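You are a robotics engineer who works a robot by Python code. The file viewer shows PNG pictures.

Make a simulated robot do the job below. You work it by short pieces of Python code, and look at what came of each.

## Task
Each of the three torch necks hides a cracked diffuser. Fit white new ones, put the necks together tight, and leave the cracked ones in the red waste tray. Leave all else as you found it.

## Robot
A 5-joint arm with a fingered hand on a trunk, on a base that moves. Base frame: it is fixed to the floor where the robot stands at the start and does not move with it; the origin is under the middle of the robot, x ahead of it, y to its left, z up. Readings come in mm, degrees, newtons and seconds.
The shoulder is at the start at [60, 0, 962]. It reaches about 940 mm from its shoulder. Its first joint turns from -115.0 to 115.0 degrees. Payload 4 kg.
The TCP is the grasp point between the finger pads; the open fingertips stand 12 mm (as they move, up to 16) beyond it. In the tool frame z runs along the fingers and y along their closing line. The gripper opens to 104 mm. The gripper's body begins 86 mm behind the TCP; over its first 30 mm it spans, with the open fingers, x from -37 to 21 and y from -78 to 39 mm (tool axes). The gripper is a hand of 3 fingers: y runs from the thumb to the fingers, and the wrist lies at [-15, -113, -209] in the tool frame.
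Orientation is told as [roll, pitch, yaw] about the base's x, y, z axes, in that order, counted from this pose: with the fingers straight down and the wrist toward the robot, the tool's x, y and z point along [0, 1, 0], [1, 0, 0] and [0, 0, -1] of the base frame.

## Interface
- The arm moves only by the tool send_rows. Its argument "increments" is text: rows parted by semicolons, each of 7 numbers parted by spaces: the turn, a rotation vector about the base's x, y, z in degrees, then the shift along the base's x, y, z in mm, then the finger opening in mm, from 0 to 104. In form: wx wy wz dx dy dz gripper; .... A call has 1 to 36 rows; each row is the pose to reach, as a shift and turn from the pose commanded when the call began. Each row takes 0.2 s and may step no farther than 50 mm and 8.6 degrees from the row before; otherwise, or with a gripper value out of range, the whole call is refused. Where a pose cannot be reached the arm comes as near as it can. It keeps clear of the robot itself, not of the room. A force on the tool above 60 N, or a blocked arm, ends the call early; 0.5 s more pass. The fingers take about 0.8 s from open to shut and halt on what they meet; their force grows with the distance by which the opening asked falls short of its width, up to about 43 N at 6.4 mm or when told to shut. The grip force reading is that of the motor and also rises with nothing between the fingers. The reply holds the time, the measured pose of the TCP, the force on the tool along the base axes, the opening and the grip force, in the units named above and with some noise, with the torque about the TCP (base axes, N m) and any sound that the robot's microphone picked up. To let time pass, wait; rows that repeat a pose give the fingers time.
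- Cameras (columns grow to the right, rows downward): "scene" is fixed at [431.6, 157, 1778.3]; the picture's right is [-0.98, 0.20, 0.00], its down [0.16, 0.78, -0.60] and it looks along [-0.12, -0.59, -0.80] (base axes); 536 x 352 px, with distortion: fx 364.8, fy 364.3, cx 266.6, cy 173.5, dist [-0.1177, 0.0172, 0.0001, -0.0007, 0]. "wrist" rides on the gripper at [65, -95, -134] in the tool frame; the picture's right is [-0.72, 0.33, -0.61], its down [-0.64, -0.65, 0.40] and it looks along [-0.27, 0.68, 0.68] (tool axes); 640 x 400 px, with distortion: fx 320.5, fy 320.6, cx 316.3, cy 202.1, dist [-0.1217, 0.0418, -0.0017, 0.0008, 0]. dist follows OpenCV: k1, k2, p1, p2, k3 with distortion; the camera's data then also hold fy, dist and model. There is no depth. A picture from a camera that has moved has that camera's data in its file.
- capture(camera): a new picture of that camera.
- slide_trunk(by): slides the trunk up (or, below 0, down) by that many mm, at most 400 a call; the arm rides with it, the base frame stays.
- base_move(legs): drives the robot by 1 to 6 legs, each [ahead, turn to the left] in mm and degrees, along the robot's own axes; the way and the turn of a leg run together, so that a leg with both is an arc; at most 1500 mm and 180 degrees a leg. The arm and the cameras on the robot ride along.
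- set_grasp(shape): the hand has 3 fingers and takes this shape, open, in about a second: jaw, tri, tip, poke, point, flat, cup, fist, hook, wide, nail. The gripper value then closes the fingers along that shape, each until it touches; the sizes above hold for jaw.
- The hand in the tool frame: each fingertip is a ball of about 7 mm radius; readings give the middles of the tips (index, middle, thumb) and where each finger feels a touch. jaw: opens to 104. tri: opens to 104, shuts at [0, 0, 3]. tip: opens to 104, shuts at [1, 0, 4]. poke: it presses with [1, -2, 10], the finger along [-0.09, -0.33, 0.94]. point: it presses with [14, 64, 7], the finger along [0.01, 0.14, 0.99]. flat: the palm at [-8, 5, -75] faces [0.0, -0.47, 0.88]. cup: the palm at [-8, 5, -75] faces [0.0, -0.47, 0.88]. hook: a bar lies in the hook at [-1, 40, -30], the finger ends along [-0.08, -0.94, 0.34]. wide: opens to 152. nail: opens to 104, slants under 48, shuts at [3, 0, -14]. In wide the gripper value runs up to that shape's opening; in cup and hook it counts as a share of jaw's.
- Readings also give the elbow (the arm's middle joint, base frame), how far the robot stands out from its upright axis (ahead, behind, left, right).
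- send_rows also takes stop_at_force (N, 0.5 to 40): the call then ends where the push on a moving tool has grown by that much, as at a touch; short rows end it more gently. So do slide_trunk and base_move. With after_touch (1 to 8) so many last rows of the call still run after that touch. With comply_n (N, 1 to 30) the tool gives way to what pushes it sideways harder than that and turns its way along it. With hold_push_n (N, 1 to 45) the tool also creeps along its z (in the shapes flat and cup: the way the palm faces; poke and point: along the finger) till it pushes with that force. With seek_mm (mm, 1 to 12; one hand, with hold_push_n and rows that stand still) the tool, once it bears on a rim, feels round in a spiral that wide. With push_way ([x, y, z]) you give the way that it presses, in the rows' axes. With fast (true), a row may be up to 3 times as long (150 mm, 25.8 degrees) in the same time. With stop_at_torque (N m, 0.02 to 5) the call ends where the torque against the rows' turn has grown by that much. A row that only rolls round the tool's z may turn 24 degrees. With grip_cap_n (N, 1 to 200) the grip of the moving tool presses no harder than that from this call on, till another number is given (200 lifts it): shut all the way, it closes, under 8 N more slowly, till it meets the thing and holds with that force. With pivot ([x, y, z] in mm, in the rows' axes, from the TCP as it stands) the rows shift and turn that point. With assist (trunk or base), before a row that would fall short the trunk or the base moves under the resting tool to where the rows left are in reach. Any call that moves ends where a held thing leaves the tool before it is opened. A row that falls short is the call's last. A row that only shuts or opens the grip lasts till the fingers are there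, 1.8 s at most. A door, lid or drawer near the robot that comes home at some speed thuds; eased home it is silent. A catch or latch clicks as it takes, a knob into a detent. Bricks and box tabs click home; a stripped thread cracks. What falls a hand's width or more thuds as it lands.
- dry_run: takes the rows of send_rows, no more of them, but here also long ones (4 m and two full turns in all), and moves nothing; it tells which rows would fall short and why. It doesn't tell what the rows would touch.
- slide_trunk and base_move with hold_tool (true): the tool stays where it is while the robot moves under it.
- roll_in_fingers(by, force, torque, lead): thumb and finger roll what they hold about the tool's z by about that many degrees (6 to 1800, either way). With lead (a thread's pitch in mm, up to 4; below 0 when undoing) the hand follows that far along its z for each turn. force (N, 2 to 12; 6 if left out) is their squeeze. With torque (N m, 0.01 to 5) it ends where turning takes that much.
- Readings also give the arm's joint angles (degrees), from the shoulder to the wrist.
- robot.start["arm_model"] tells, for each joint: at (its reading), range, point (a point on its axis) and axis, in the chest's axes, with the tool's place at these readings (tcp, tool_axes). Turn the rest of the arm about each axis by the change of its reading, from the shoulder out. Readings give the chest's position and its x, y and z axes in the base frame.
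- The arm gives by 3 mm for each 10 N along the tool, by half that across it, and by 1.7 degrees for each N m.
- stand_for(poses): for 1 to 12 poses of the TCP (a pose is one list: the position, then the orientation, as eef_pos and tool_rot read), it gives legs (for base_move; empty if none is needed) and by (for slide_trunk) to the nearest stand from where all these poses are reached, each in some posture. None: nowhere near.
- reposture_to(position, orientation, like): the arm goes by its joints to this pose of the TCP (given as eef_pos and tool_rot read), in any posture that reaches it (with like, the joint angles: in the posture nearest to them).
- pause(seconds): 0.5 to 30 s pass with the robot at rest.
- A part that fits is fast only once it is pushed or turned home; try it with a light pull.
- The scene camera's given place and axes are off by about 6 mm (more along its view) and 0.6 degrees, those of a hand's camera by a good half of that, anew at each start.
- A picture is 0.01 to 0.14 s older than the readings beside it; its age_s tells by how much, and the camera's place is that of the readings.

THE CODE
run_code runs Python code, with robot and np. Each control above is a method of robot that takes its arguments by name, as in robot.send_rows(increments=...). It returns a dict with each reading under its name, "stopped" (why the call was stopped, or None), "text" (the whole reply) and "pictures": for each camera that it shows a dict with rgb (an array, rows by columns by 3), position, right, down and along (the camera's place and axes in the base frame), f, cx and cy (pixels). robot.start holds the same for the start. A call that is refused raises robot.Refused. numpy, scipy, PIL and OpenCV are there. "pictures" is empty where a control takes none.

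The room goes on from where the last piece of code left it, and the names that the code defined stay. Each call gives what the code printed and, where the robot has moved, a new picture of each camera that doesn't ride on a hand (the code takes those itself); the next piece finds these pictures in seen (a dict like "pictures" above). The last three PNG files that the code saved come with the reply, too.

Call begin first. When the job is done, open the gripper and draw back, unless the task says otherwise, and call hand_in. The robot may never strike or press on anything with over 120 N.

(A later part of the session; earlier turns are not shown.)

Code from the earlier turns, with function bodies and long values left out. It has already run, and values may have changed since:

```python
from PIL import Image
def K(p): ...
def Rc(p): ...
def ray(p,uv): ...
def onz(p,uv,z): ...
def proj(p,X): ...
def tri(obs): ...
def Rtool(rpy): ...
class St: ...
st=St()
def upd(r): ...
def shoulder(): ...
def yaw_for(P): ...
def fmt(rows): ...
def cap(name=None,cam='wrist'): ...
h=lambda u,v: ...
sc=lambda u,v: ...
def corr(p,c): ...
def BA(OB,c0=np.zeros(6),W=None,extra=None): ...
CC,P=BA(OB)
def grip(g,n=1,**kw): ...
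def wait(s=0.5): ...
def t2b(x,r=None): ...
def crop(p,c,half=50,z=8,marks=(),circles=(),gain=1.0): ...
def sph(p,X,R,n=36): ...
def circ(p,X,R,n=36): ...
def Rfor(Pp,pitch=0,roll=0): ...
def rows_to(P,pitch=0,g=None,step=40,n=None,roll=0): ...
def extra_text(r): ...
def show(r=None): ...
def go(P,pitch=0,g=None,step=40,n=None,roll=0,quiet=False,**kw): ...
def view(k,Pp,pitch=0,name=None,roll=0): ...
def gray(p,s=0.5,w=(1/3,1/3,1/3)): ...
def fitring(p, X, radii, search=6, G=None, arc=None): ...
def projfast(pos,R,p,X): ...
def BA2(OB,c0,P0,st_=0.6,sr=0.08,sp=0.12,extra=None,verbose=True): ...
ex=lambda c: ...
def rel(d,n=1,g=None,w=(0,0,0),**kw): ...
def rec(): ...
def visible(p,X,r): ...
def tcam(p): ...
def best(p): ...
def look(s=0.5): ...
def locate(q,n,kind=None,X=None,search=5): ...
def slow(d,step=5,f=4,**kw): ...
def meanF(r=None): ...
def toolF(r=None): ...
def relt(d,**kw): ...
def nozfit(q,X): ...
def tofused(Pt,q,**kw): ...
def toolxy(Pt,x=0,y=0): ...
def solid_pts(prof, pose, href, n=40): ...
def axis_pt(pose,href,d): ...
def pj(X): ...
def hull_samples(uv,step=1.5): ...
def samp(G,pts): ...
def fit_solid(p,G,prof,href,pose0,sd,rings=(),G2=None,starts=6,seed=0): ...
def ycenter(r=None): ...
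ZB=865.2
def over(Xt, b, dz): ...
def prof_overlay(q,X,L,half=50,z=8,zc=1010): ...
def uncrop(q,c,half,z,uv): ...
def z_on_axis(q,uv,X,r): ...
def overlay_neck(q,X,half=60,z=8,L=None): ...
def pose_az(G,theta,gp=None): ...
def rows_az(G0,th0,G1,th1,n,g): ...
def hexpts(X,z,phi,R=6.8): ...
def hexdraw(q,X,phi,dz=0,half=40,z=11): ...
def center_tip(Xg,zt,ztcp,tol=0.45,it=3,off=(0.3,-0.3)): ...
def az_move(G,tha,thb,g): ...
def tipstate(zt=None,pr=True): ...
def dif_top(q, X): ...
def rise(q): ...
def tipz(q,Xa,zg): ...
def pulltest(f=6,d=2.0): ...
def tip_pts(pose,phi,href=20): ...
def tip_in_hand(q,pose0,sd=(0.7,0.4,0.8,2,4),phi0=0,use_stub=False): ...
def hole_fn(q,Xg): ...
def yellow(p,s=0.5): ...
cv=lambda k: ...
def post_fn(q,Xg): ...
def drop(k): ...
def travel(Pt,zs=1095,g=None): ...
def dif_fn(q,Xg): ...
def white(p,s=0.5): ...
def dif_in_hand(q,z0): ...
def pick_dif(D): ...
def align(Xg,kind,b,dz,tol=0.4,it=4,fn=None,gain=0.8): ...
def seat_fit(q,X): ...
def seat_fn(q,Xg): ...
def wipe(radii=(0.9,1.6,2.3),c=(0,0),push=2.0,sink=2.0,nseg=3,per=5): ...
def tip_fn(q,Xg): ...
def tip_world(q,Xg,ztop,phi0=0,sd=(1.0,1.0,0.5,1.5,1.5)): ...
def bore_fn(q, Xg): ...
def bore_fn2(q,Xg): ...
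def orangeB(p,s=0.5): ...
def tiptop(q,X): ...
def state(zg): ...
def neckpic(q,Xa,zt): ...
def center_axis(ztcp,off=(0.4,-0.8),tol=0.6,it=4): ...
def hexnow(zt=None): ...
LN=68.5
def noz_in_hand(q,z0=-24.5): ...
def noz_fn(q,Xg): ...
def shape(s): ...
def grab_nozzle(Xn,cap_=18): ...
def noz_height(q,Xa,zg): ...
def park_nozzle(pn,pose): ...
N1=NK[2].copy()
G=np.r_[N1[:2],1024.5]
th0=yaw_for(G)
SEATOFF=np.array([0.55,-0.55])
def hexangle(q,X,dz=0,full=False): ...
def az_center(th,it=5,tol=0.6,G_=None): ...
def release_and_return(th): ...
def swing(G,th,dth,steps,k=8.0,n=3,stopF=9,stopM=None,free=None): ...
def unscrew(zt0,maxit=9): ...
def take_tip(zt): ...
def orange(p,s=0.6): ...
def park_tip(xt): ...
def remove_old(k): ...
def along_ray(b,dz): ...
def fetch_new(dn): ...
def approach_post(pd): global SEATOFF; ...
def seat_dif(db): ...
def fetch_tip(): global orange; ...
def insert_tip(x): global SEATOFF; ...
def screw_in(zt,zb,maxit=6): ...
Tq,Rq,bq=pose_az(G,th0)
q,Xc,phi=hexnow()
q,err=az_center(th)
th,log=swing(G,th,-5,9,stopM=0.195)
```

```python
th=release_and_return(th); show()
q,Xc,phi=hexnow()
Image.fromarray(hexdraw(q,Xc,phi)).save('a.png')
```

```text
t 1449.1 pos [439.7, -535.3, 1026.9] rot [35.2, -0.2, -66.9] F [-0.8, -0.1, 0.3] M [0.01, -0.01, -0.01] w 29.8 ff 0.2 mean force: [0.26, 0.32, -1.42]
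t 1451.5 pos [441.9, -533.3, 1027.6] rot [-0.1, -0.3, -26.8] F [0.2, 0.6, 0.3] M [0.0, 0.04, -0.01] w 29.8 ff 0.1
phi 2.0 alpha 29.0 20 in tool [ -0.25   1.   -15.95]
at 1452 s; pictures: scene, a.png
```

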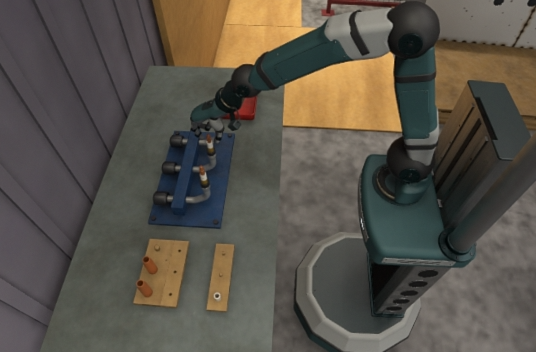

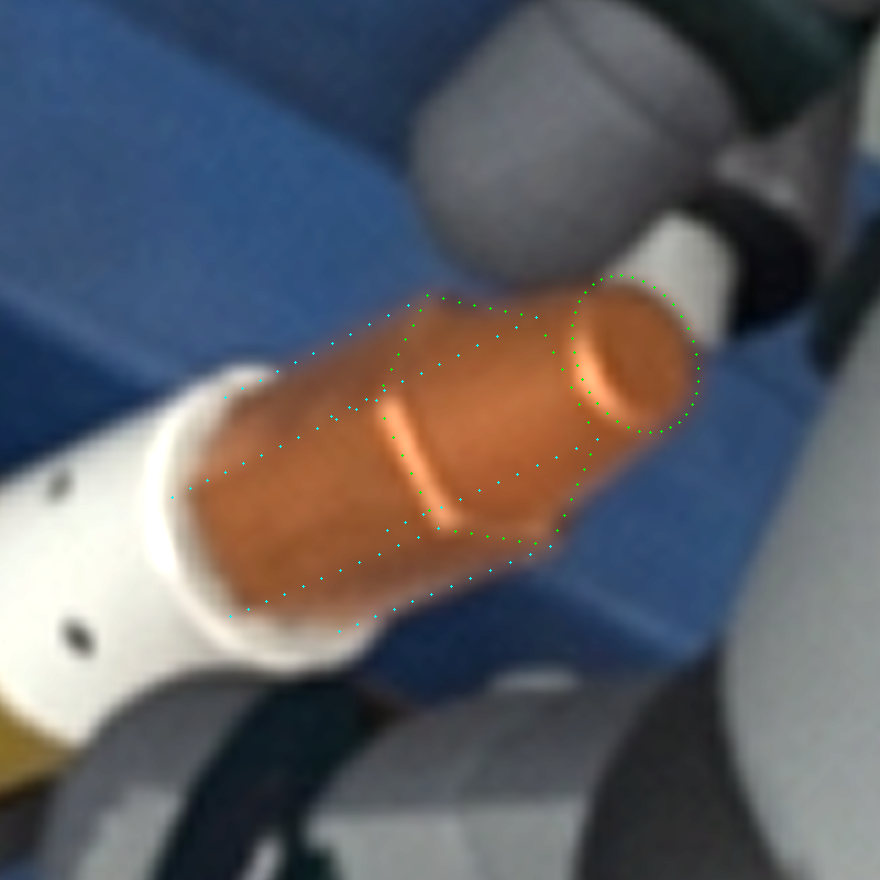

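```python
th=az_move(G,th0,th0+35,28)
q,err=az_center(th); print('err',err)
if err<0.9:
    grip(0,grip_cap_n=35); wait(); show(); print(st.r['fingertips'],toolF())
    f=np.array(st.r['fingertips'])
    if f[0,1]-f[2,1]>17 and abs(f[2,0])<4: th,log=swing(G,th,-5,10,stopM=0.205)
```

```text
by pose [ 1.05 -0.48  0.16] by picture [0.24 0.14] 3.7 used [ 0.73 -0.3 ] [-28.0, 0.0, 8.3]
by pose [ 1.07 -0.48  0.24] by picture [0.12 0.26] 3.7 used [ 0.72 -0.27] [-28.0, 0.0, 8.3]
by pose [0.07 0.57 0.32] by picture [-0.82  0.29] 3.6 used [-0.51  0.28] [-27.9, 0.1, 8.3]
err 0.5813406030451796
t 1458.7 pos [443.3, -532.4, 1026.7] rot [-27.9, 0.0, 8.3] F [-0.4, -1.5, 0.8] M [-0.01, -0.03, -0.03] w 6.2 ff 35.2 mean force: [-0.65, -1.47, 0.31] touch: [[1.9, 6.5, 3.3], -, [0.0, -6.2, 2.2]]
[[1.6, 9.1, 3.9], [-8.0, -3.0, -55.5], [-0.6, -11.1, 2.5]] [-1.35 -0.86  0.36]
30 e [-0.15  1.01] F [-0.2  -0.36 -1.03] Mz 0.0 34.7 [0.7 8.5 3.1] [ -0.6 -11.1   2.5] gap 19.6 []
25 e [-0.05  1.01] F [-1.19 -1.19 -1.25] Mz 0.03 35.2 [0.7 8.5 3.1] [ -0.5 -11.7   1.9] gap 20.2 []
20 e [-0.01 -0.25] F [-1.21 -0.02 -1.57] Mz 0.083 34.8 [0.6 8.7 3.2] [ -1.9 -10.9   2.3] gap 19.6 []
15 e [0.04 0.35] F [-1.64 -1.89 -3.31] Mz 0.12 35.4 [2.2 8.7 2.8] [ -1.9 -10.9   2.3] gap 19.6 []
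10 e [-0.18 -0.88] F [ 2.57  0.32 -0.5 ] Mz 0.14 35.2 [0.7 9.  3.8] [ -0.1 -11.1   2.1] gap 20.1 []
5 e [-0.03 -0.12] F [ 2.7  -0.18 -2.8 ] Mz 0.173 34.9 [0.7 9.  3.8] [ -0.1 -11.1   2.1] gap 20.1 []
0 e [-0.25 -0.63] F [ 2.04 -1.23 -0.38] Mz 0.16 34.8 [0.7 9.  3.8] [  1.8 -11.2   1.7] gap 20.2 []
-5 e [0.17 0.34] F [ 1.62 -1.5  -0.78] Mz 0.197 35.3 [0.7 9.  3.8] [  1.2 -10.8   2.4] gap 19.8 []
-10 e [-0.08 -0.13] F [-0.87  2.18 -0.97] Mz 0.223 34.6 [0.8 9.1 4. ] [  1.2 -10.8   2.4] gap 19.9 []
at 1477 s; pictures: scene
```

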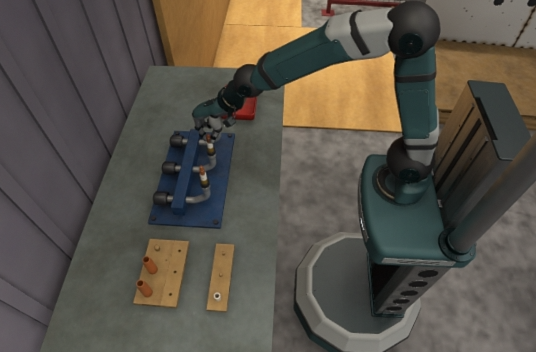

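```python
Ms=[wait()['moment'][2] for i in range(5)]; print(Ms,np.mean(Ms))
th=release_and_return(th); show()
q,Xc,phi=hexnow()
Image.fromarray(hexdraw(q,Xc,phi)).save('a.png')
```

```text
[0.21, 0.21, 0.16, 0.18, 0.22] 0.196
t 1482.2 pos [444.2, -534.6, 1027.8] rot [7.0, 0.0, -36.9] F [0.1, -0.4, 0.1] M [-0.02, -0.03, -0.03] w 30.2 ff 0.1 mean force: [0.02, 0.76, -0.67]
t 1483.3 pos [443.9, -534.4, 1028.8] rot [0.0, 0.0, -26.9] F [0.1, 0.7, 0.7] M [-0.04, 0.0, 0.02] w 30.2 ff 0.0
phi 36.0 alpha 3.0 35 in tool [ -0.88  -0.04 -15.55]
at 1484 s; pictures: scene, a.png
```

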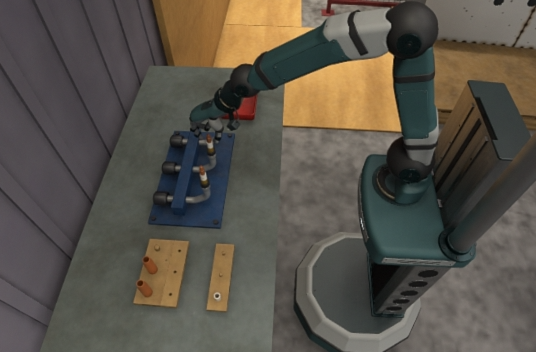

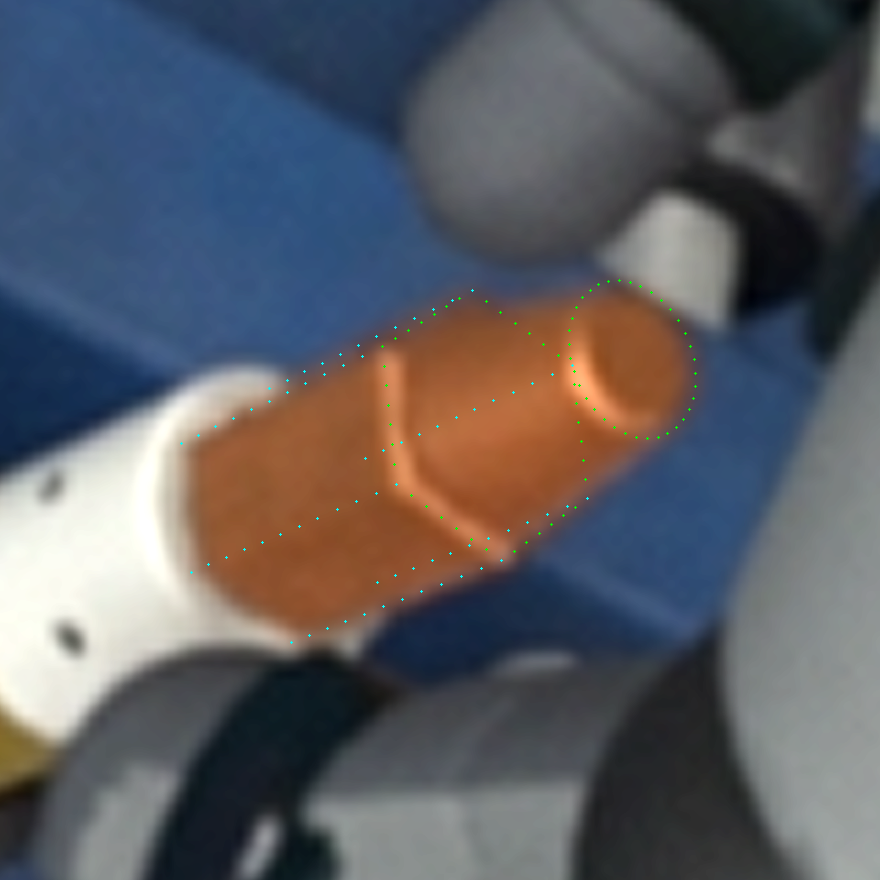

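```python
st.roll=0; st.pitch=0
slow([0,0,35],step=7,f=3); go([440,-530,1110],step=20,quiet=True)
shape('tri'); grip(44)
Xn=np.r_[P['p2'][:2],ZB+LN]
travel(Xn+[0,0,22],zs=1110,g=44)
q=look(); X,s=noz_fn(q,Xn); print(X-Xn,s)
Image.fromarray(crop(q,proj(q,Xn-[0,0,25]),half=90,z=5,gain=1.6,circles=[(circ(q,X,7.3),(0,255,0)),(circ(q,X-[0,0,LN],12.2),(0,255,0))])).save('a.png')
```

```text
t 1494.3 pos [642.3, -255.7, 954.2] rot [0.0, 0.2, 3.5] F [0.1, -0.1, -0.4] M [0.01, 0.0, 0.02] w 44.1 ff 0.1
[ 0.22 -0.32  0.  ] 4.362993320207197
at 1495 s; pictures: scene, a.png
```

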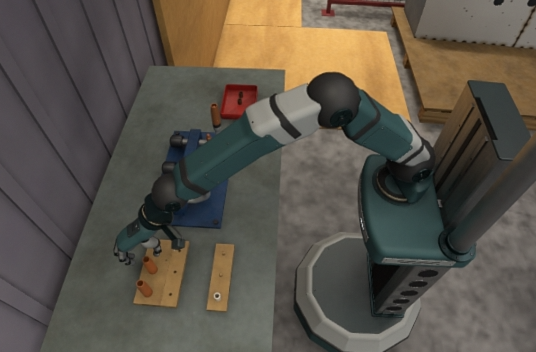

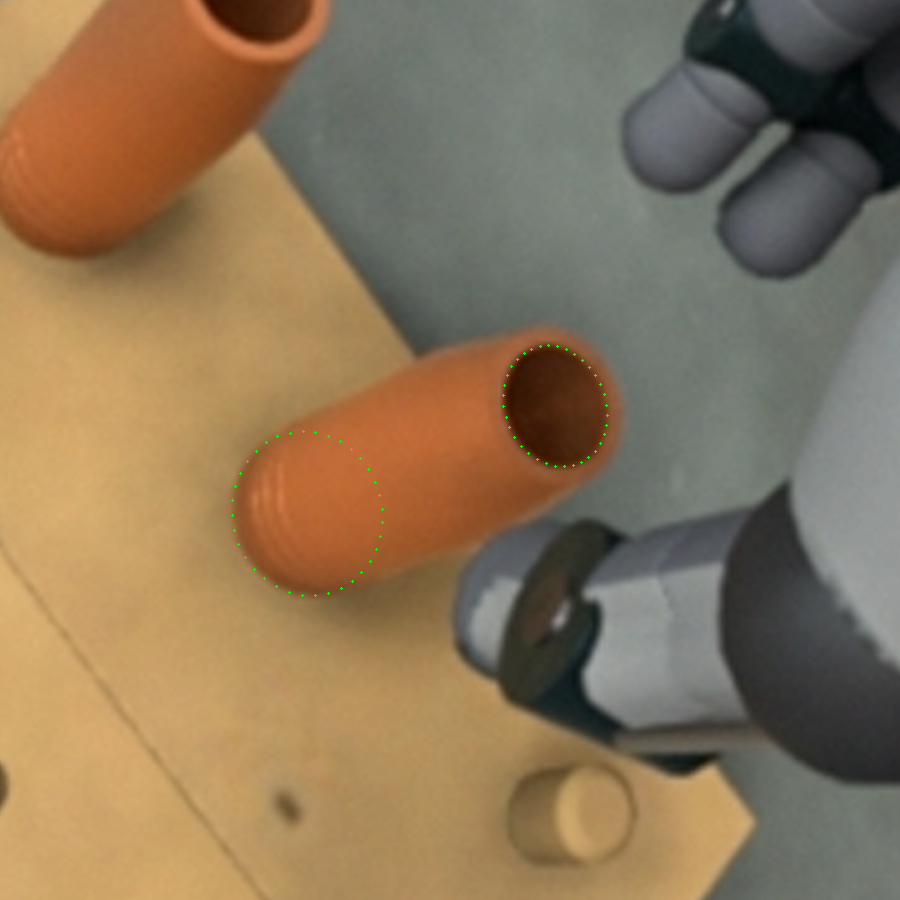

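```python
q,X=grab_nozzle(Xn,cap_=13)
z0=(q['R'].T@(X-q['T']))[2]
r=slow([0,0,18],step=2,f=4); show()
if not r['stopped']:
    r=slow([0,0,25],step=6,f=4); q=look(); show()
    pose,im=noz_in_hand(q,z0); Image.fromarray(im).save('a.png')
```

```text
target-part [ -0.58  -0.82 -21.35] score 4.2 X-Xg [ 0.17 -0.3   0.  ]
target-part [  0.02   0.03 -16.76] score 3.9 X-Xg [-0.93 -0.37  0.  ]
t 1499.2 pos [643.2, -256.8, 909.7] rot [0.0, 0.2, 3.5] F [0.2, -0.7, 0.6] M [-0.03, -0.01, 0.01] w 44.1 ff 0.1 mean force: [-0.35, -0.22, 0.05]
top in tool [  0.03  -1.06 -23.58]
t 1502.2 pos [643.3, -256.9, 909.4] rot [0.0, 0.2, 3.5] F [0.2, 0.5, 0.2] M [-0.02, -0.03, 0.04] w 18.3 ff 11.0 mean force: [0.31, -0.27, -0.06] touch: [[5.6, 9.0, 3.9], [-8.8, 10.0, 4.2], [-1.3, -13.1, 2.0]]
[-0.29  0.29  0.06] [[8.2, 12.9, 4.0], [-8.2, 13.8, 4.4], [0.0, -18.6, 1.8]]
t 1504.3 pos [639.9, -255.9, 927.7] rot [0.0, 0.2, 3.5] F [0.3, 0.2, -1.3] M [0.0, 0.01, 0.02] w 17.7 ff 12.7 touch: [[6.2, 9.1, 4.1], [-8.7, 10.2, 4.3], [0.1, -12.1, 1.5]]
t 1506.3 pos [641.2, -256.3, 953.1] rot [-0.1, 0.2, 3.5] F [-0.6, -0.5, -2.3] M [-0.01, 0.0, -0.02] w 17.6 ff 12.4 mean force: [-0.21, -0.17, -0.99] touch: [[5.7, 8.9, 3.7], [-7.4, 10.3, 3.9], [-1.1, -13.0, 1.7]]
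tips centre [-0.78 -0.88 16.45] pose [-0.98 -0.58  5.04 -0.98  0.9 ] score -559 top [ -1.42  -1.06 -22.95] bottom [-0.34  0.11 45.53]
at 1506 s; pictures: scene, a.png
```

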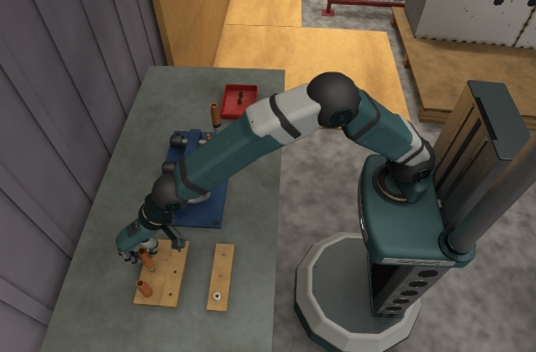

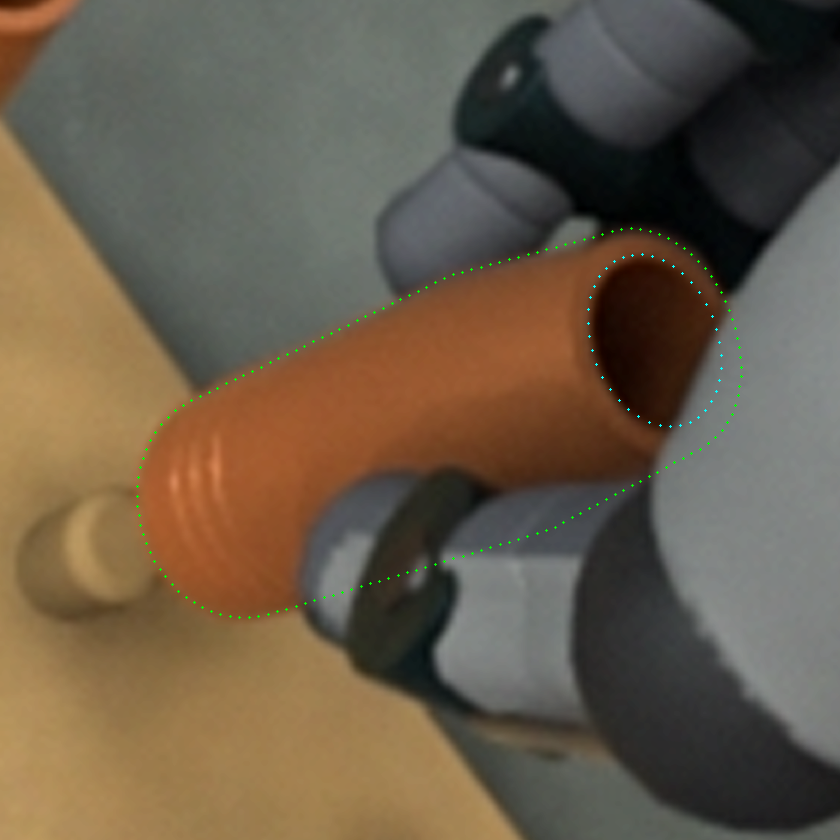

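```python
bot=axis_pt(pose,28,LN)
Xt=np.r_[N1[:2],1044.]
travel(over(Xt,bot,22),zs=1120)
q=look(); pose,im=noz_in_hand(q,axis_pt(pose,28,0)[2]); bot=axis_pt(pose,28,LN)
Xa,s=seat_fn(q,N1); B=q['T']+q['R']@bot; print('axis',Xa,s,'mouth',B,'axis-mouth',(Xa-B)[:2])
Image.fromarray(crop(q,proj(q,np.r_[N1[:2],1030]),half=75,z=6,gain=1.6,circles=[(circ(q,np.r_[Xa[:2]-SEATOFF,979.5],8.3),(0,255,0)),(circ(q,B,12.2),(0,255,255))])).save('a.png')
```

```text
t 1511.8 pos [443.0, -533.8, 1112.1] rot [-0.1, -0.1, -26.8] F [-0.1, 0.1, -0.8] M [-0.01, 0.01, 0.01] w 17.5 ff 12.8 touch: [[5.5, 7.6, 4.0], [-8.0, 9.8, 5.2], [-0.9, -13.3, 2.5]]
tips centre [-0.78 -0.88 16.45] pose [-1.19 -1.    4.97 -0.19  0.98] score -645 top [ -1.67  -1.09 -23.03] bottom [-0.5  -0.86 45.46]
axis [ 442.32 -533.13 1014.7 ] 2.719040712785902 mouth [ 442.02 -533.97 1065.86] axis-mouth [0.29 0.83]
at 1512 s; pictures: scene, a.png
```

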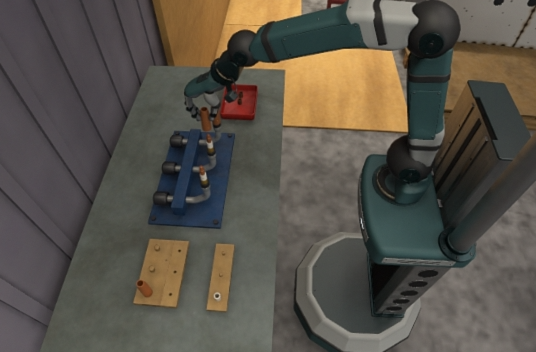

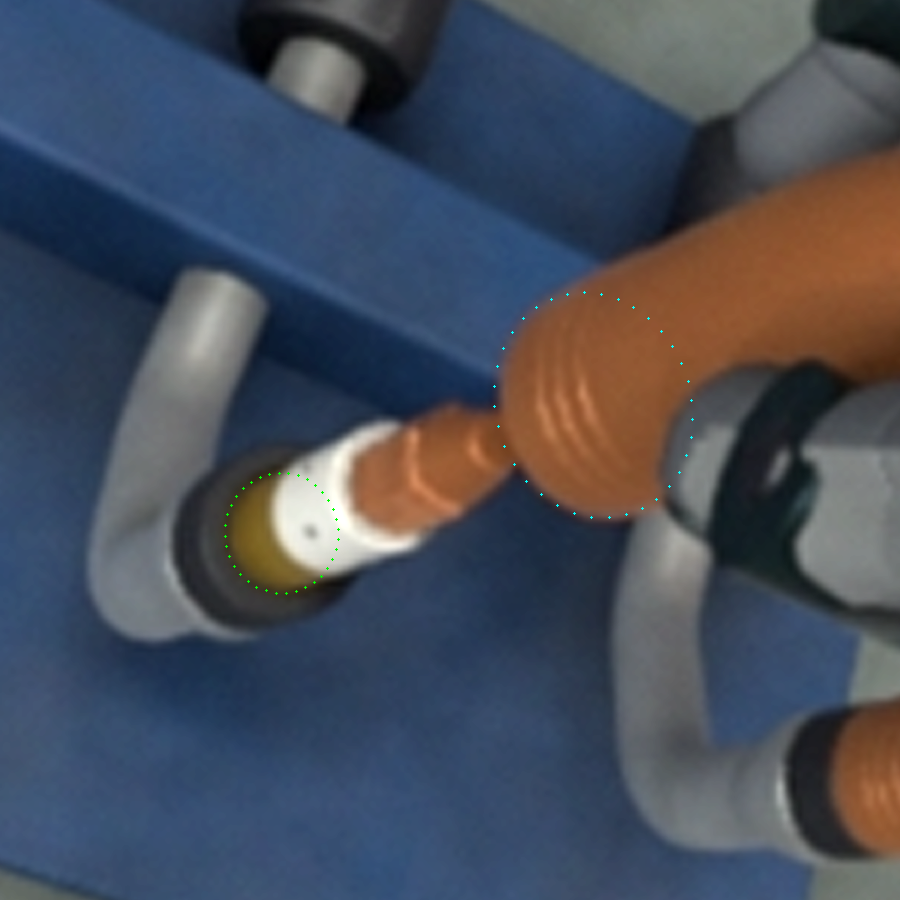

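```python
def mouth(q): return q['T']+q['R']@bot
def lower_to(zm,step=3,f=2.5,corr_=True):
    q=look(); B=mouth(q); 
    if B[2]>1012: Xa,s=seat_fn(q,N1)
    else: Xa=N1
    e=(Xa-B)[:2]*(1 if corr_ else 0)
    r=slow([e[0],e[1],zm-B[2]],step=step,f=f); q=look(); B=mouth(q); print('mouth',B-[N1[0],N1[1],0],'F',meanF(),r['stopped']); return r,q,B
r,q,B=lower_to(1040,step=4)
if not r['stopped']:
    r,q,B=lower_to(1021,step=2.5)
Xa,s=seat_fn(q,N1); print('axis-mouth',(Xa-B)[:2],s)
Image.fromarray(crop(q,proj(q,np.r_[N1[:2],1010]),half=60,z=7,gain=1.6,circles=[(circ(q,np.r_[Xa[:2]-SEATOFF,979.5],8.3),(0,255,0)),(circ(q,B,12.2),(0,255,255))])).save('a.png')
```

```text
mouth [  -0.92    0.27 1041.51] F [ 0.12 -0.41 -0.81] None
mouth [   0.39   -0.07 1020.22] F [ 0.01  0.02 -0.85] None
axis-mouth [-0.25  0.13] 2.760919142606606
at 1518 s; pictures: scene, a.png
```

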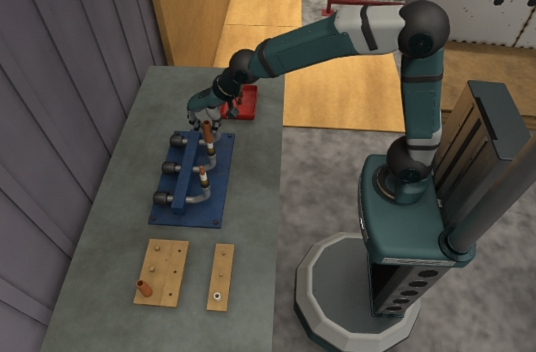

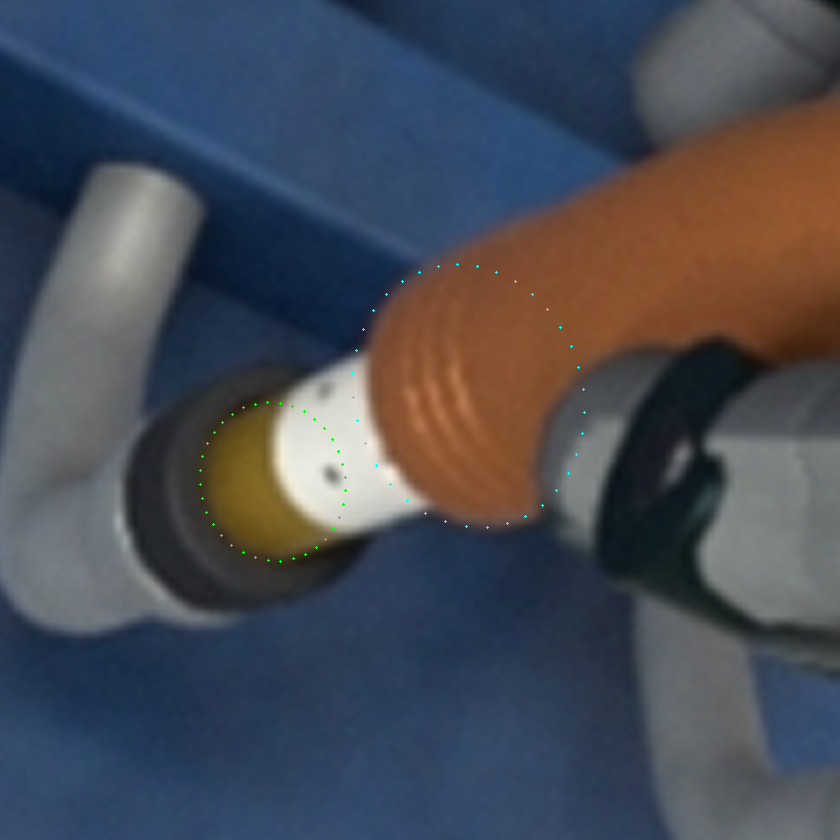

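```python
q=look(); show(); print(st.r['fingertips'])
pose,im=noz_in_hand(q,axis_pt(pose,28,0)[2]); bot=axis_pt(pose,28,LN); Image.fromarray(im).save('a.png')
Xa,s=seat_fn(q,N1); B=mouth(q); print('axis-mouth',(Xa-B)[:2],B)
```

```text
t 1518.9 pos [445.1, -532.7, 1065.4] rot [-0.1, -0.1, -26.8] F [-0.1, 0.0, -1.1] M [0.01, 0.0, -0.02] w 17.7 ff 12.9 mean force: [0.12, -0.08, -1.38] touch: [[6.4, 8.5, 4.3], [-7.4, 8.8, 3.0], [-1.4, -12.5, 2.6]]
[[8.6, 12.4, 4.5], [-8.8, 13.6, 2.7], [0.8, -18.4, 3.2]]
tips centre [-1.08 -1.15 16.65] pose [-1.29 -0.87  5.18 -2.06  0.05] score -661 top [ -1.31  -1.88 -22.8 ] bottom [-1.26  0.58 45.65]
axis-mouth [-1.44  1.36] [ 444.95 -535.06 1020.07]
at 1519 s; pictures: scene, a.png
```

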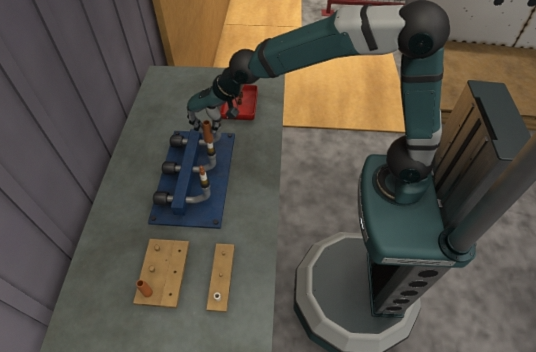

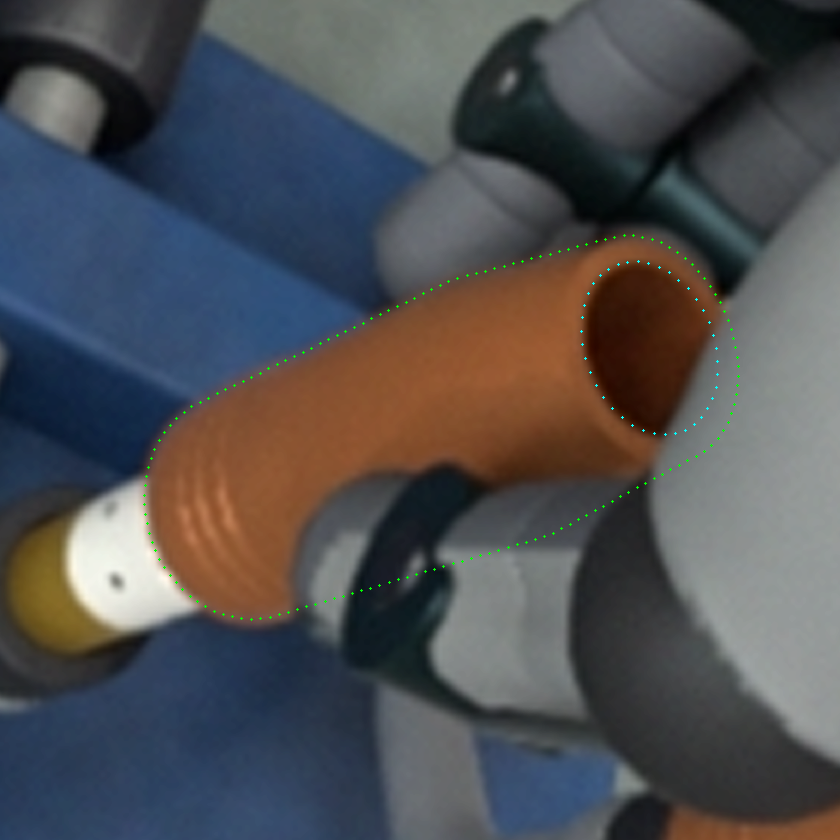

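```python
r=slow([-0.9,0.85,-12],step=1.2,f=2.5); q=look(); B=mouth(q); print('mouth',B-[N1[0],N1[1],0],'F',meanF(),r['stopped'])
if not r['stopped']:
    r=slow([0,0,-26],step=1.2,f=4); show(); q=look(); B=mouth(q); print('mouth',B-[N1[0],N1[1],0],'F',meanF(),r['stopped'])
Image.fromarray(crop(q,proj(q,np.r_[N1[:2],1005]),half=70,z=6,gain=1.6,circles=[(circ(q,B,12.2),(0,255,255))])).save('a.png')
```

```text
mouth [  -0.05    0.   1007.97] F [ 0.14  0.05 -1.17] None
t 1526.5 pos [443.5, -532.4, 1034.1] rot [-0.1, 0.0, -26.8] F [0.4, -0.1, -1.8] M [0.01, -0.02, -0.02] w 18.3 ff 13.0 touch: [[6.1, 8.1, 3.9], [-8.0, 9.0, 2.6], [-0.9, -12.5, 2.4]] stopped in row 20: the force on the tool changed by as much as was asked; the commanded pose now lies on the row's line, as far along as the tool got
mouth [  0.52  -0.84 988.89] F [ 0.8  -0.12 -1.63] stopped in row 20: the force on the tool changed by as much as was asked; the commanded pose now lies on the row's line, as far along as the tool got
at 1527 s; pictures: scene, a.png
```

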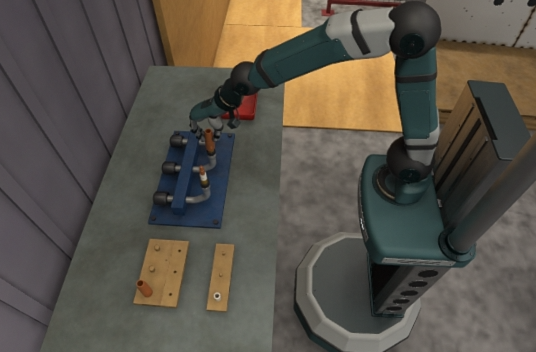

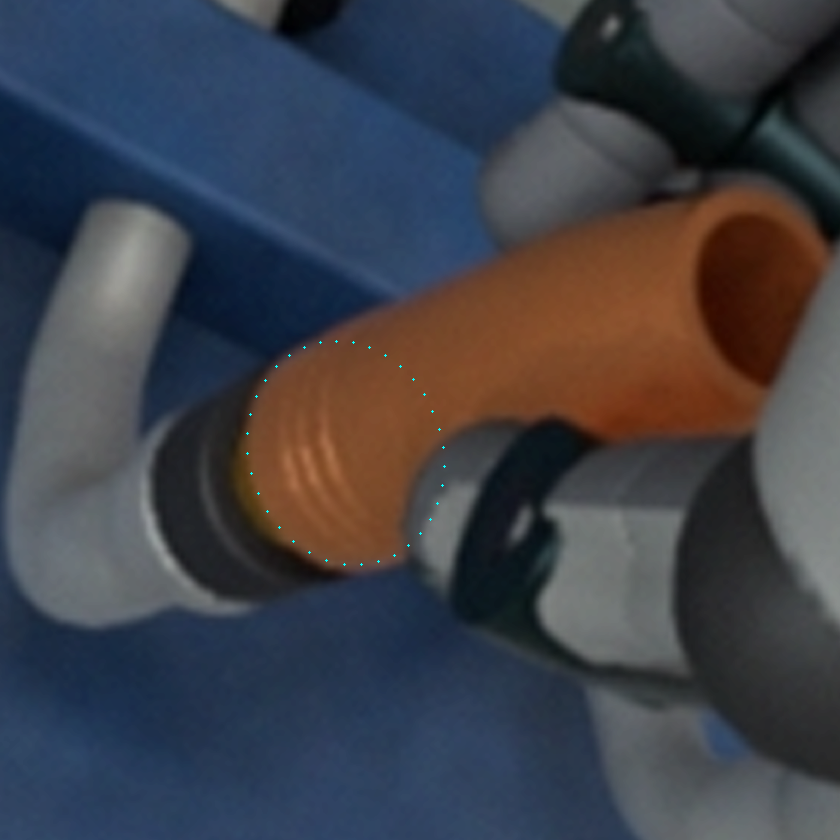

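```python
for i in range(7):
    r=rel([0,0,-2],n=2); wait(); print(st.r['eef_pos'],meanF(),st.r['finger_force'],extra_text(r)[1:],extra_text(st.r)[1:])
    if meanF()[2]>24 or np.hypot(*meanF()[:2])>7 or r['stopped']: break
q=look(); B=mouth(q); print(B)
Image.fromarray(crop(q,proj(q,np.r_[N1[:2],1005]),half=70,z=6,gain=1.6,circles=[(circ(q,np.r_[N1[:2],979.9],12.2),(0,255,255))])).save('a.png')
```

```text
[443.2, -532.2, 1033.8] [1.36 0.03 1.88] 13.2 [] ['touch: [[5.9, 7.7, 4.9], [-8.6, 9.4, 3.8], [-1.0, -13.2, 2.2]]']
[442.9, -531.8, 1029.8] [ 0.98 -0.42  2.94] 12.6 [] ['touch: [[6.1, 8.4, 4.2], [-8.3, 9.2, 2.1], [0.0, -12.8, 1.7]]']
[443.1, -532.1, 1029.9] [ 0.91 -0.12  4.9 ] 13.3 [] ['touch: [[6.8, 8.0, 4.5], [-8.2, 9.5, 2.7], [-1.0, -13.7, 2.2]]']
[444.6, -532.5, 1029.8] [1.27 0.12 6.84] 13.4 [] ['touch: [[5.7, 7.6, 4.3], [-6.9, 10.0, 2.4], [-1.1, -13.7, 1.5]]']
[444.4, -532.5, 1029.4] [2.4 0.2 7.9] 12.4 [] ['touch: [[6.0, 9.2, 3.9], [-6.7, 9.5, 3.7], [-0.7, -11.6, 2.0]]']
[443.8, -533.0, 1028.6] [ 2.44  0.11 11.15] 13.0 [] ['touch: [[5.4, 7.6, 3.6], [-6.6, 10.2, 2.7], [-1.1, -12.1, 2.3]]']
[442.7, -532.8, 1027.4] [ 2.45 -0.48 13.94] 13.1 [] ['touch: [[6.5, 8.0, 3.7], [-6.8, 9.9, 3.0], [-0.9, -12.3, 1.7]]']
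[ 443.1  -534.43  981.79]
at 1536 s; pictures: scene, a.png
```

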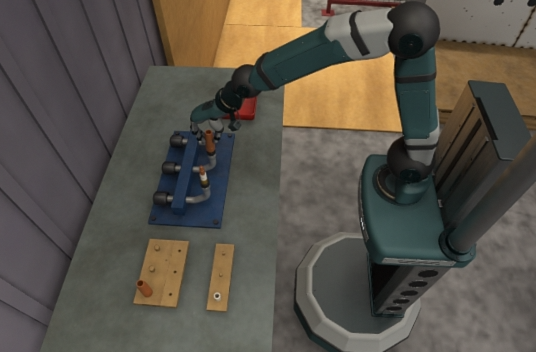

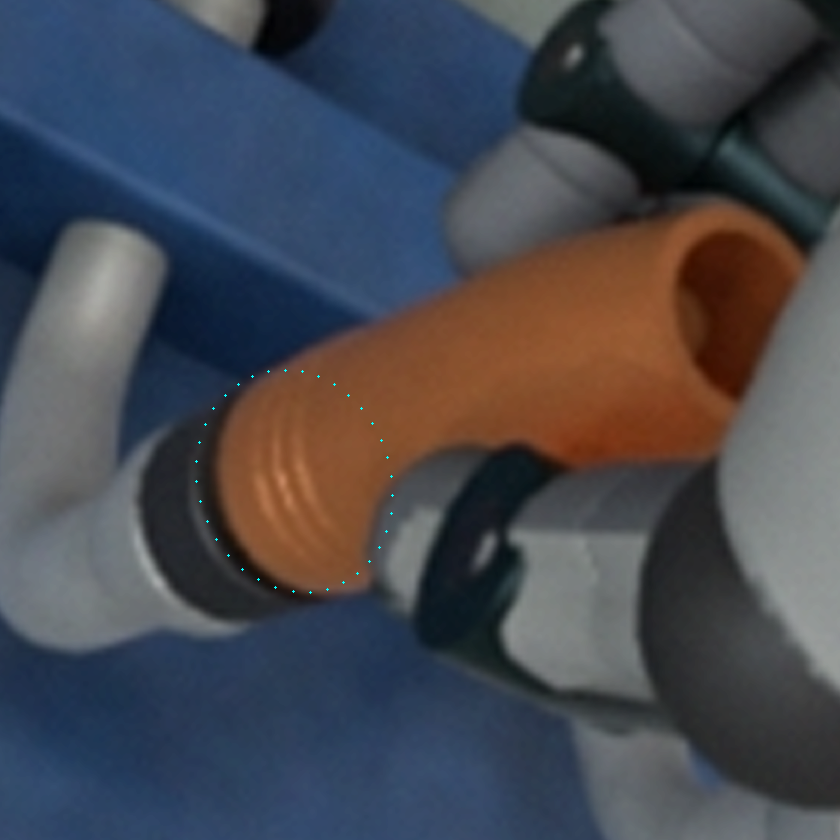

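```python
for i in range(7):
    r=rel([0.0,0,-2],n=2,grip_cap_n=18); wait(); print(st.r['eef_pos'],meanF(),st.r['finger_force'],extra_text(r)[1:],extra_text(st.r)[1:])
    if meanF()[2]>27 or np.hypot(*meanF()[:2])>7 or r['stopped']: break
q=look(); B=mouth(q); print(B)
Image.fromarray(crop(q,proj(q,np.r_[N1[:2],1005]),half=70,z=6,gain=1.6,circles=[(circ(q,np.r_[N1[:2],979.9],12.2),(0,255,255))])).save('a.png')
```

```text
[443.1, -532.1, 1026.1] [ 1.68 -0.15 16.69] 18.0 [] ['touch: [[6.4, 7.8, 3.8], [-8.5, 10.7, 2.9], [0.5, -12.6, 1.9]]']
[443.0, -531.8, 1025.6] [ 2.17 -0.11 18.94] 18.4 [] ['touch: [[5.7, 8.3, 3.0], [-6.6, 10.4, 2.9], [1.0, -11.5, 1.6]]']
[444.1, -532.3, 1022.9] [ 2.03  0.11 18.63] 18.1 [] ['touch: [[5.3, 7.9, 3.2], [-6.9, 8.9, 3.1], [-0.1, -12.1, 1.9]]']
[445.4, -532.6, 1022.3] [ 1.63  0.3  19.01] 17.6 [] ['touch: [[4.9, 8.1, 3.4], [-7.9, 10.6, 3.3], [-0.4, -11.6, 2.2]]']
[443.1, -531.1, 1018.8] [ 1.78  0.72 18.62] 18.1 [] ['touch: [[4.9, 8.2, 3.1], [-7.9, 9.9, 2.8], [-0.2, -12.4, 2.5]]']
[444.5, -531.7, 1019.2] [ 1.71  1.48 18.86] 18.1 [] ['touch: [[5.1, 6.9, 3.0], [-8.2, 9.5, 1.8], [0.3, -12.6, 2.0]]']
[443.7, -531.7, 1017.5] [ 2.18  2.7  18.72] 18.0 [] ['touch: [[4.8, 7.0, 3.5], [-8.4, 10.2, 2.3], [0.4, -12.5, 2.5]]']
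[ 444.66 -533.38  971.38]
at 1544 s; pictures: scene, a.png
```

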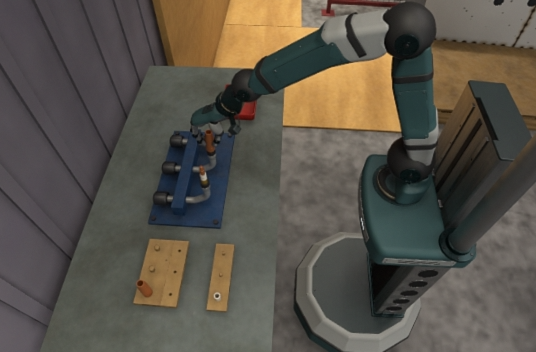

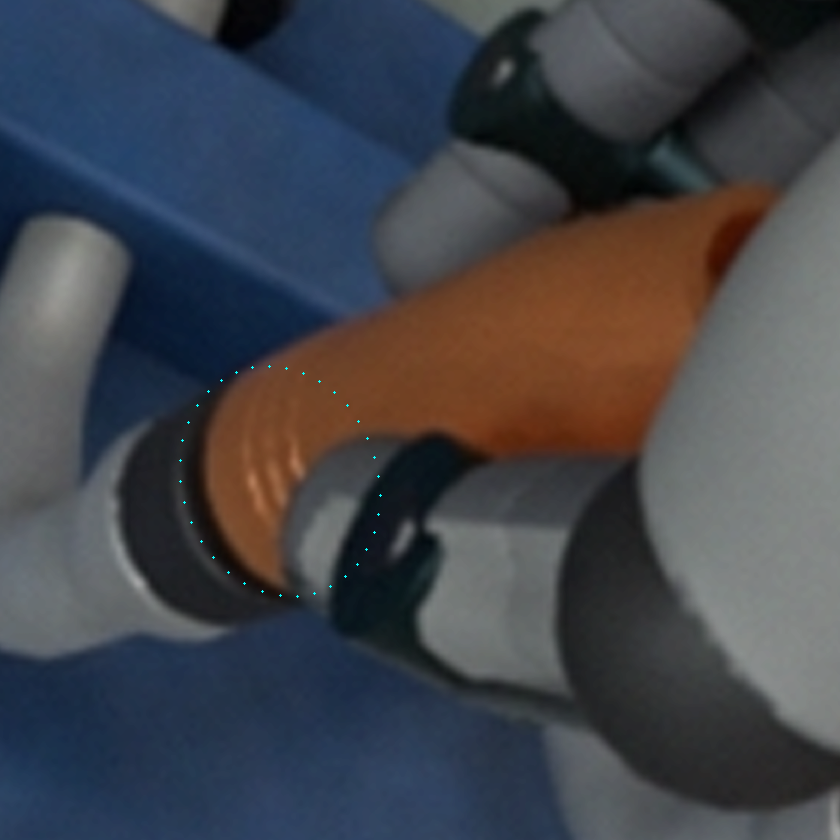

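```python
for i in range(5):
    F=meanF()
    if F[2]<2.5: break
    rel([F[0]/8,F[1]/8,min(4,F[2]*0.4)],n=2); wait(); print(st.r['eef_pos'],meanF())
grip(44); show()
r=slow([0,0,1075-st.r['eef_pos'][2]],step=8,f=4); q=look(); show()
z,s=noz_height(q,N1,1052); print('top z',z,s)
X,s=noz_fn(q,np.r_[N1[:2],z])
Image.fromarray(crop(q,proj(q,np.r_[N1[:2],1015]),half=80,z=6,gain=1.6,circles=[(circ(q,np.r_[N1[:2],979.9],12.2),(0,255,255)),(circ(q,X,7.3),(0,255,0))])).save('a.png')
```

```text
[444.1, -531.5, 1016.4] [ 2.15  2.67 12.89]
[445.0, -532.2, 1018.5] [2.88 1.41 5.03]
[445.0, -532.1, 1018.7] [ 1.28 -0.17  2.7 ]
[445.1, -532.0, 1018.7] [ 0.78 -0.27  2.77]
[445.2, -531.9, 1018.9] [ 0.09 -0.84  1.37]
t 1550.5 pos [445.1, -531.9, 1018.6] rot [0.0, 0.0, -26.5] F [0.5, 0.2, 0.1] M [0.02, -0.05, 0.01] w 44.5 ff 0.1 mean force: [0.18, -0.32, 0.69]
t 1553.7 pos [443.8, -532.4, 1073.5] rot [-0.1, 0.0, -26.6] F [-0.2, -0.7, 0.1] M [-0.02, 0.01, 0.0] w 44.4 ff 0.0 mean force: [0.12, -0.29, -0.08]
top z (np.float64(1050.8719670394014), array(-1.74)) 5.661482519074063
Traceback (most recent call last):
  File "code134", line 8, in <module>
    X,s=noz_fn(q,np.r_[N1[:2],z])
        ~~~~~~^^^^^^^^^^^^^^^^^^^
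  File "code89", line 11, in noz_fn
    uv,s=fitring(q,Xg,RAD['n'],search=6,G=gray(q,0.5,RG)); return onz(q,uv,Xg[2]),s
         ~~~~~~~^^^^^^^^^^^^^^^^^^^^^^^^^^^^^^^^^^^^^^^^^
  File "code15", line 7, in fitring
    c=proj(p,X); J=np.array([proj(p,X+[1,0,0])-c,proj(p,X+[0,1,0])-c]).T
  File "code2", line 14, in proj
    X=np.atleast_2d(np.array(X,float)); Y=(X-p['position'])@Rc(p)
                                           ~^~~~~~~~~~~~~~
ValueError: operands could not be broadcast together with shapes (1,4) (3,)
at 1554 s; pictures: scene
```

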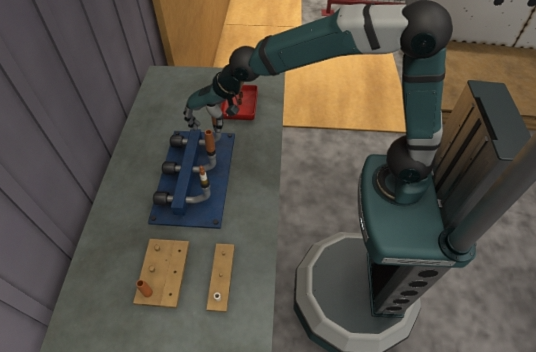

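```python
def nozpic(q,zg=1050,name='a.png'):
    (z,lat),s=noz_height(q,N1,zg); X,s=noz_fn(q,np.r_[N1[:2],z]); print('nozzle top z',round(z,2),'lat',lat,'score',round(s,1))
    im=crop(q,proj(q,np.r_[N1[:2],1015]),half=80,z=6,gain=1.6,circles=[(circ(q,np.r_[N1[:2],979.9],12.2),(0,255,255)),(circ(q,X,7.3),(0,255,0))])
    Image.fromarray(im).save(name); return X
q=look(); X=nozpic(q,1052)
Image.fromarray(q['rgb']).resize((1280,800),Image.LANCZOS).save('b.png')
```

```text
nozzle top z 1050.86 lat -1.784057073530611 score 5.8
at 1554 s; pictures: scene, a.png, b.png
```

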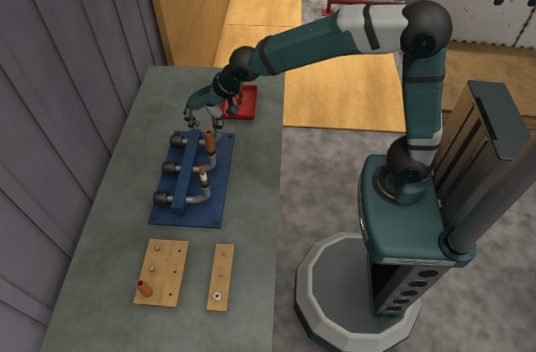

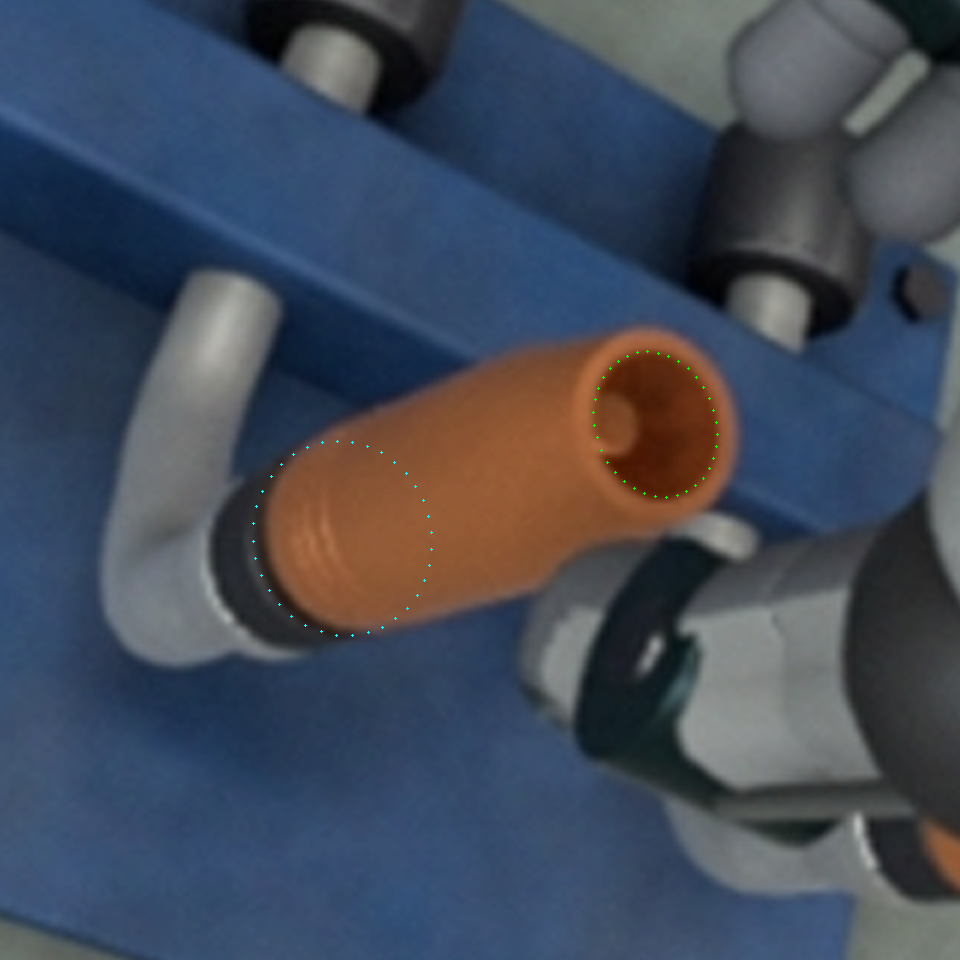

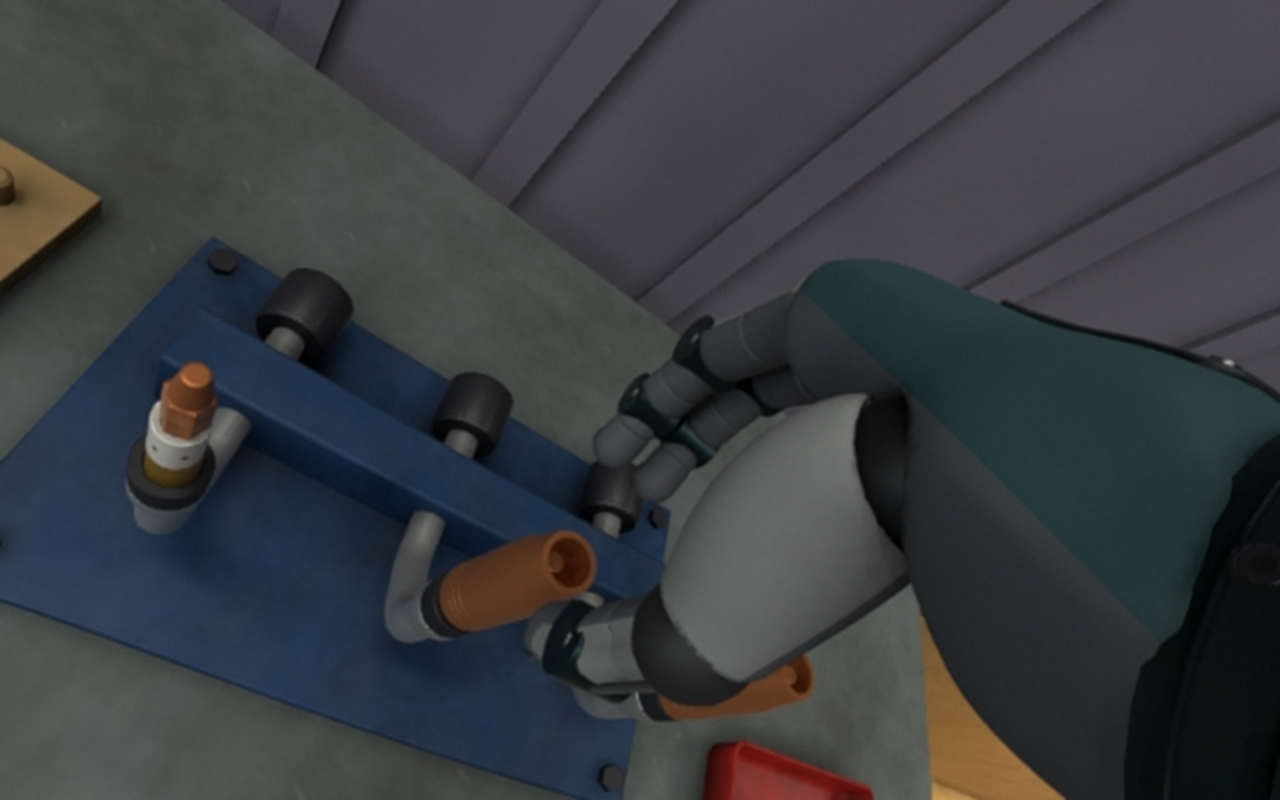

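```python
grip(0,grip_cap_n=200); 
fs=[]
for i in range(5): fs.append(wait()['fingertips'])
fs=np.mean(fs,0); print(fs); show()
q=look(); X=nozpic(q,1051)
```

```text
[[ 8.22  5.24  3.14]
 [-9.16 -0.08  2.46]
 [ 1.08  3.3   0.24]]
t 1559.9 pos [443.8, -532.4, 1073.5] rot [-0.1, 0.0, -26.6] F [-0.5, 0.2, 0.2] M [-0.02, 0.02, -0.04] w 0.0 ff 43.5 mean force: [-0.28, 0.18, 0.13]
nozzle top z 1050.34 lat -2.0489160461417324 score 2.9
at 1560 s; pictures: scene, a.png
```

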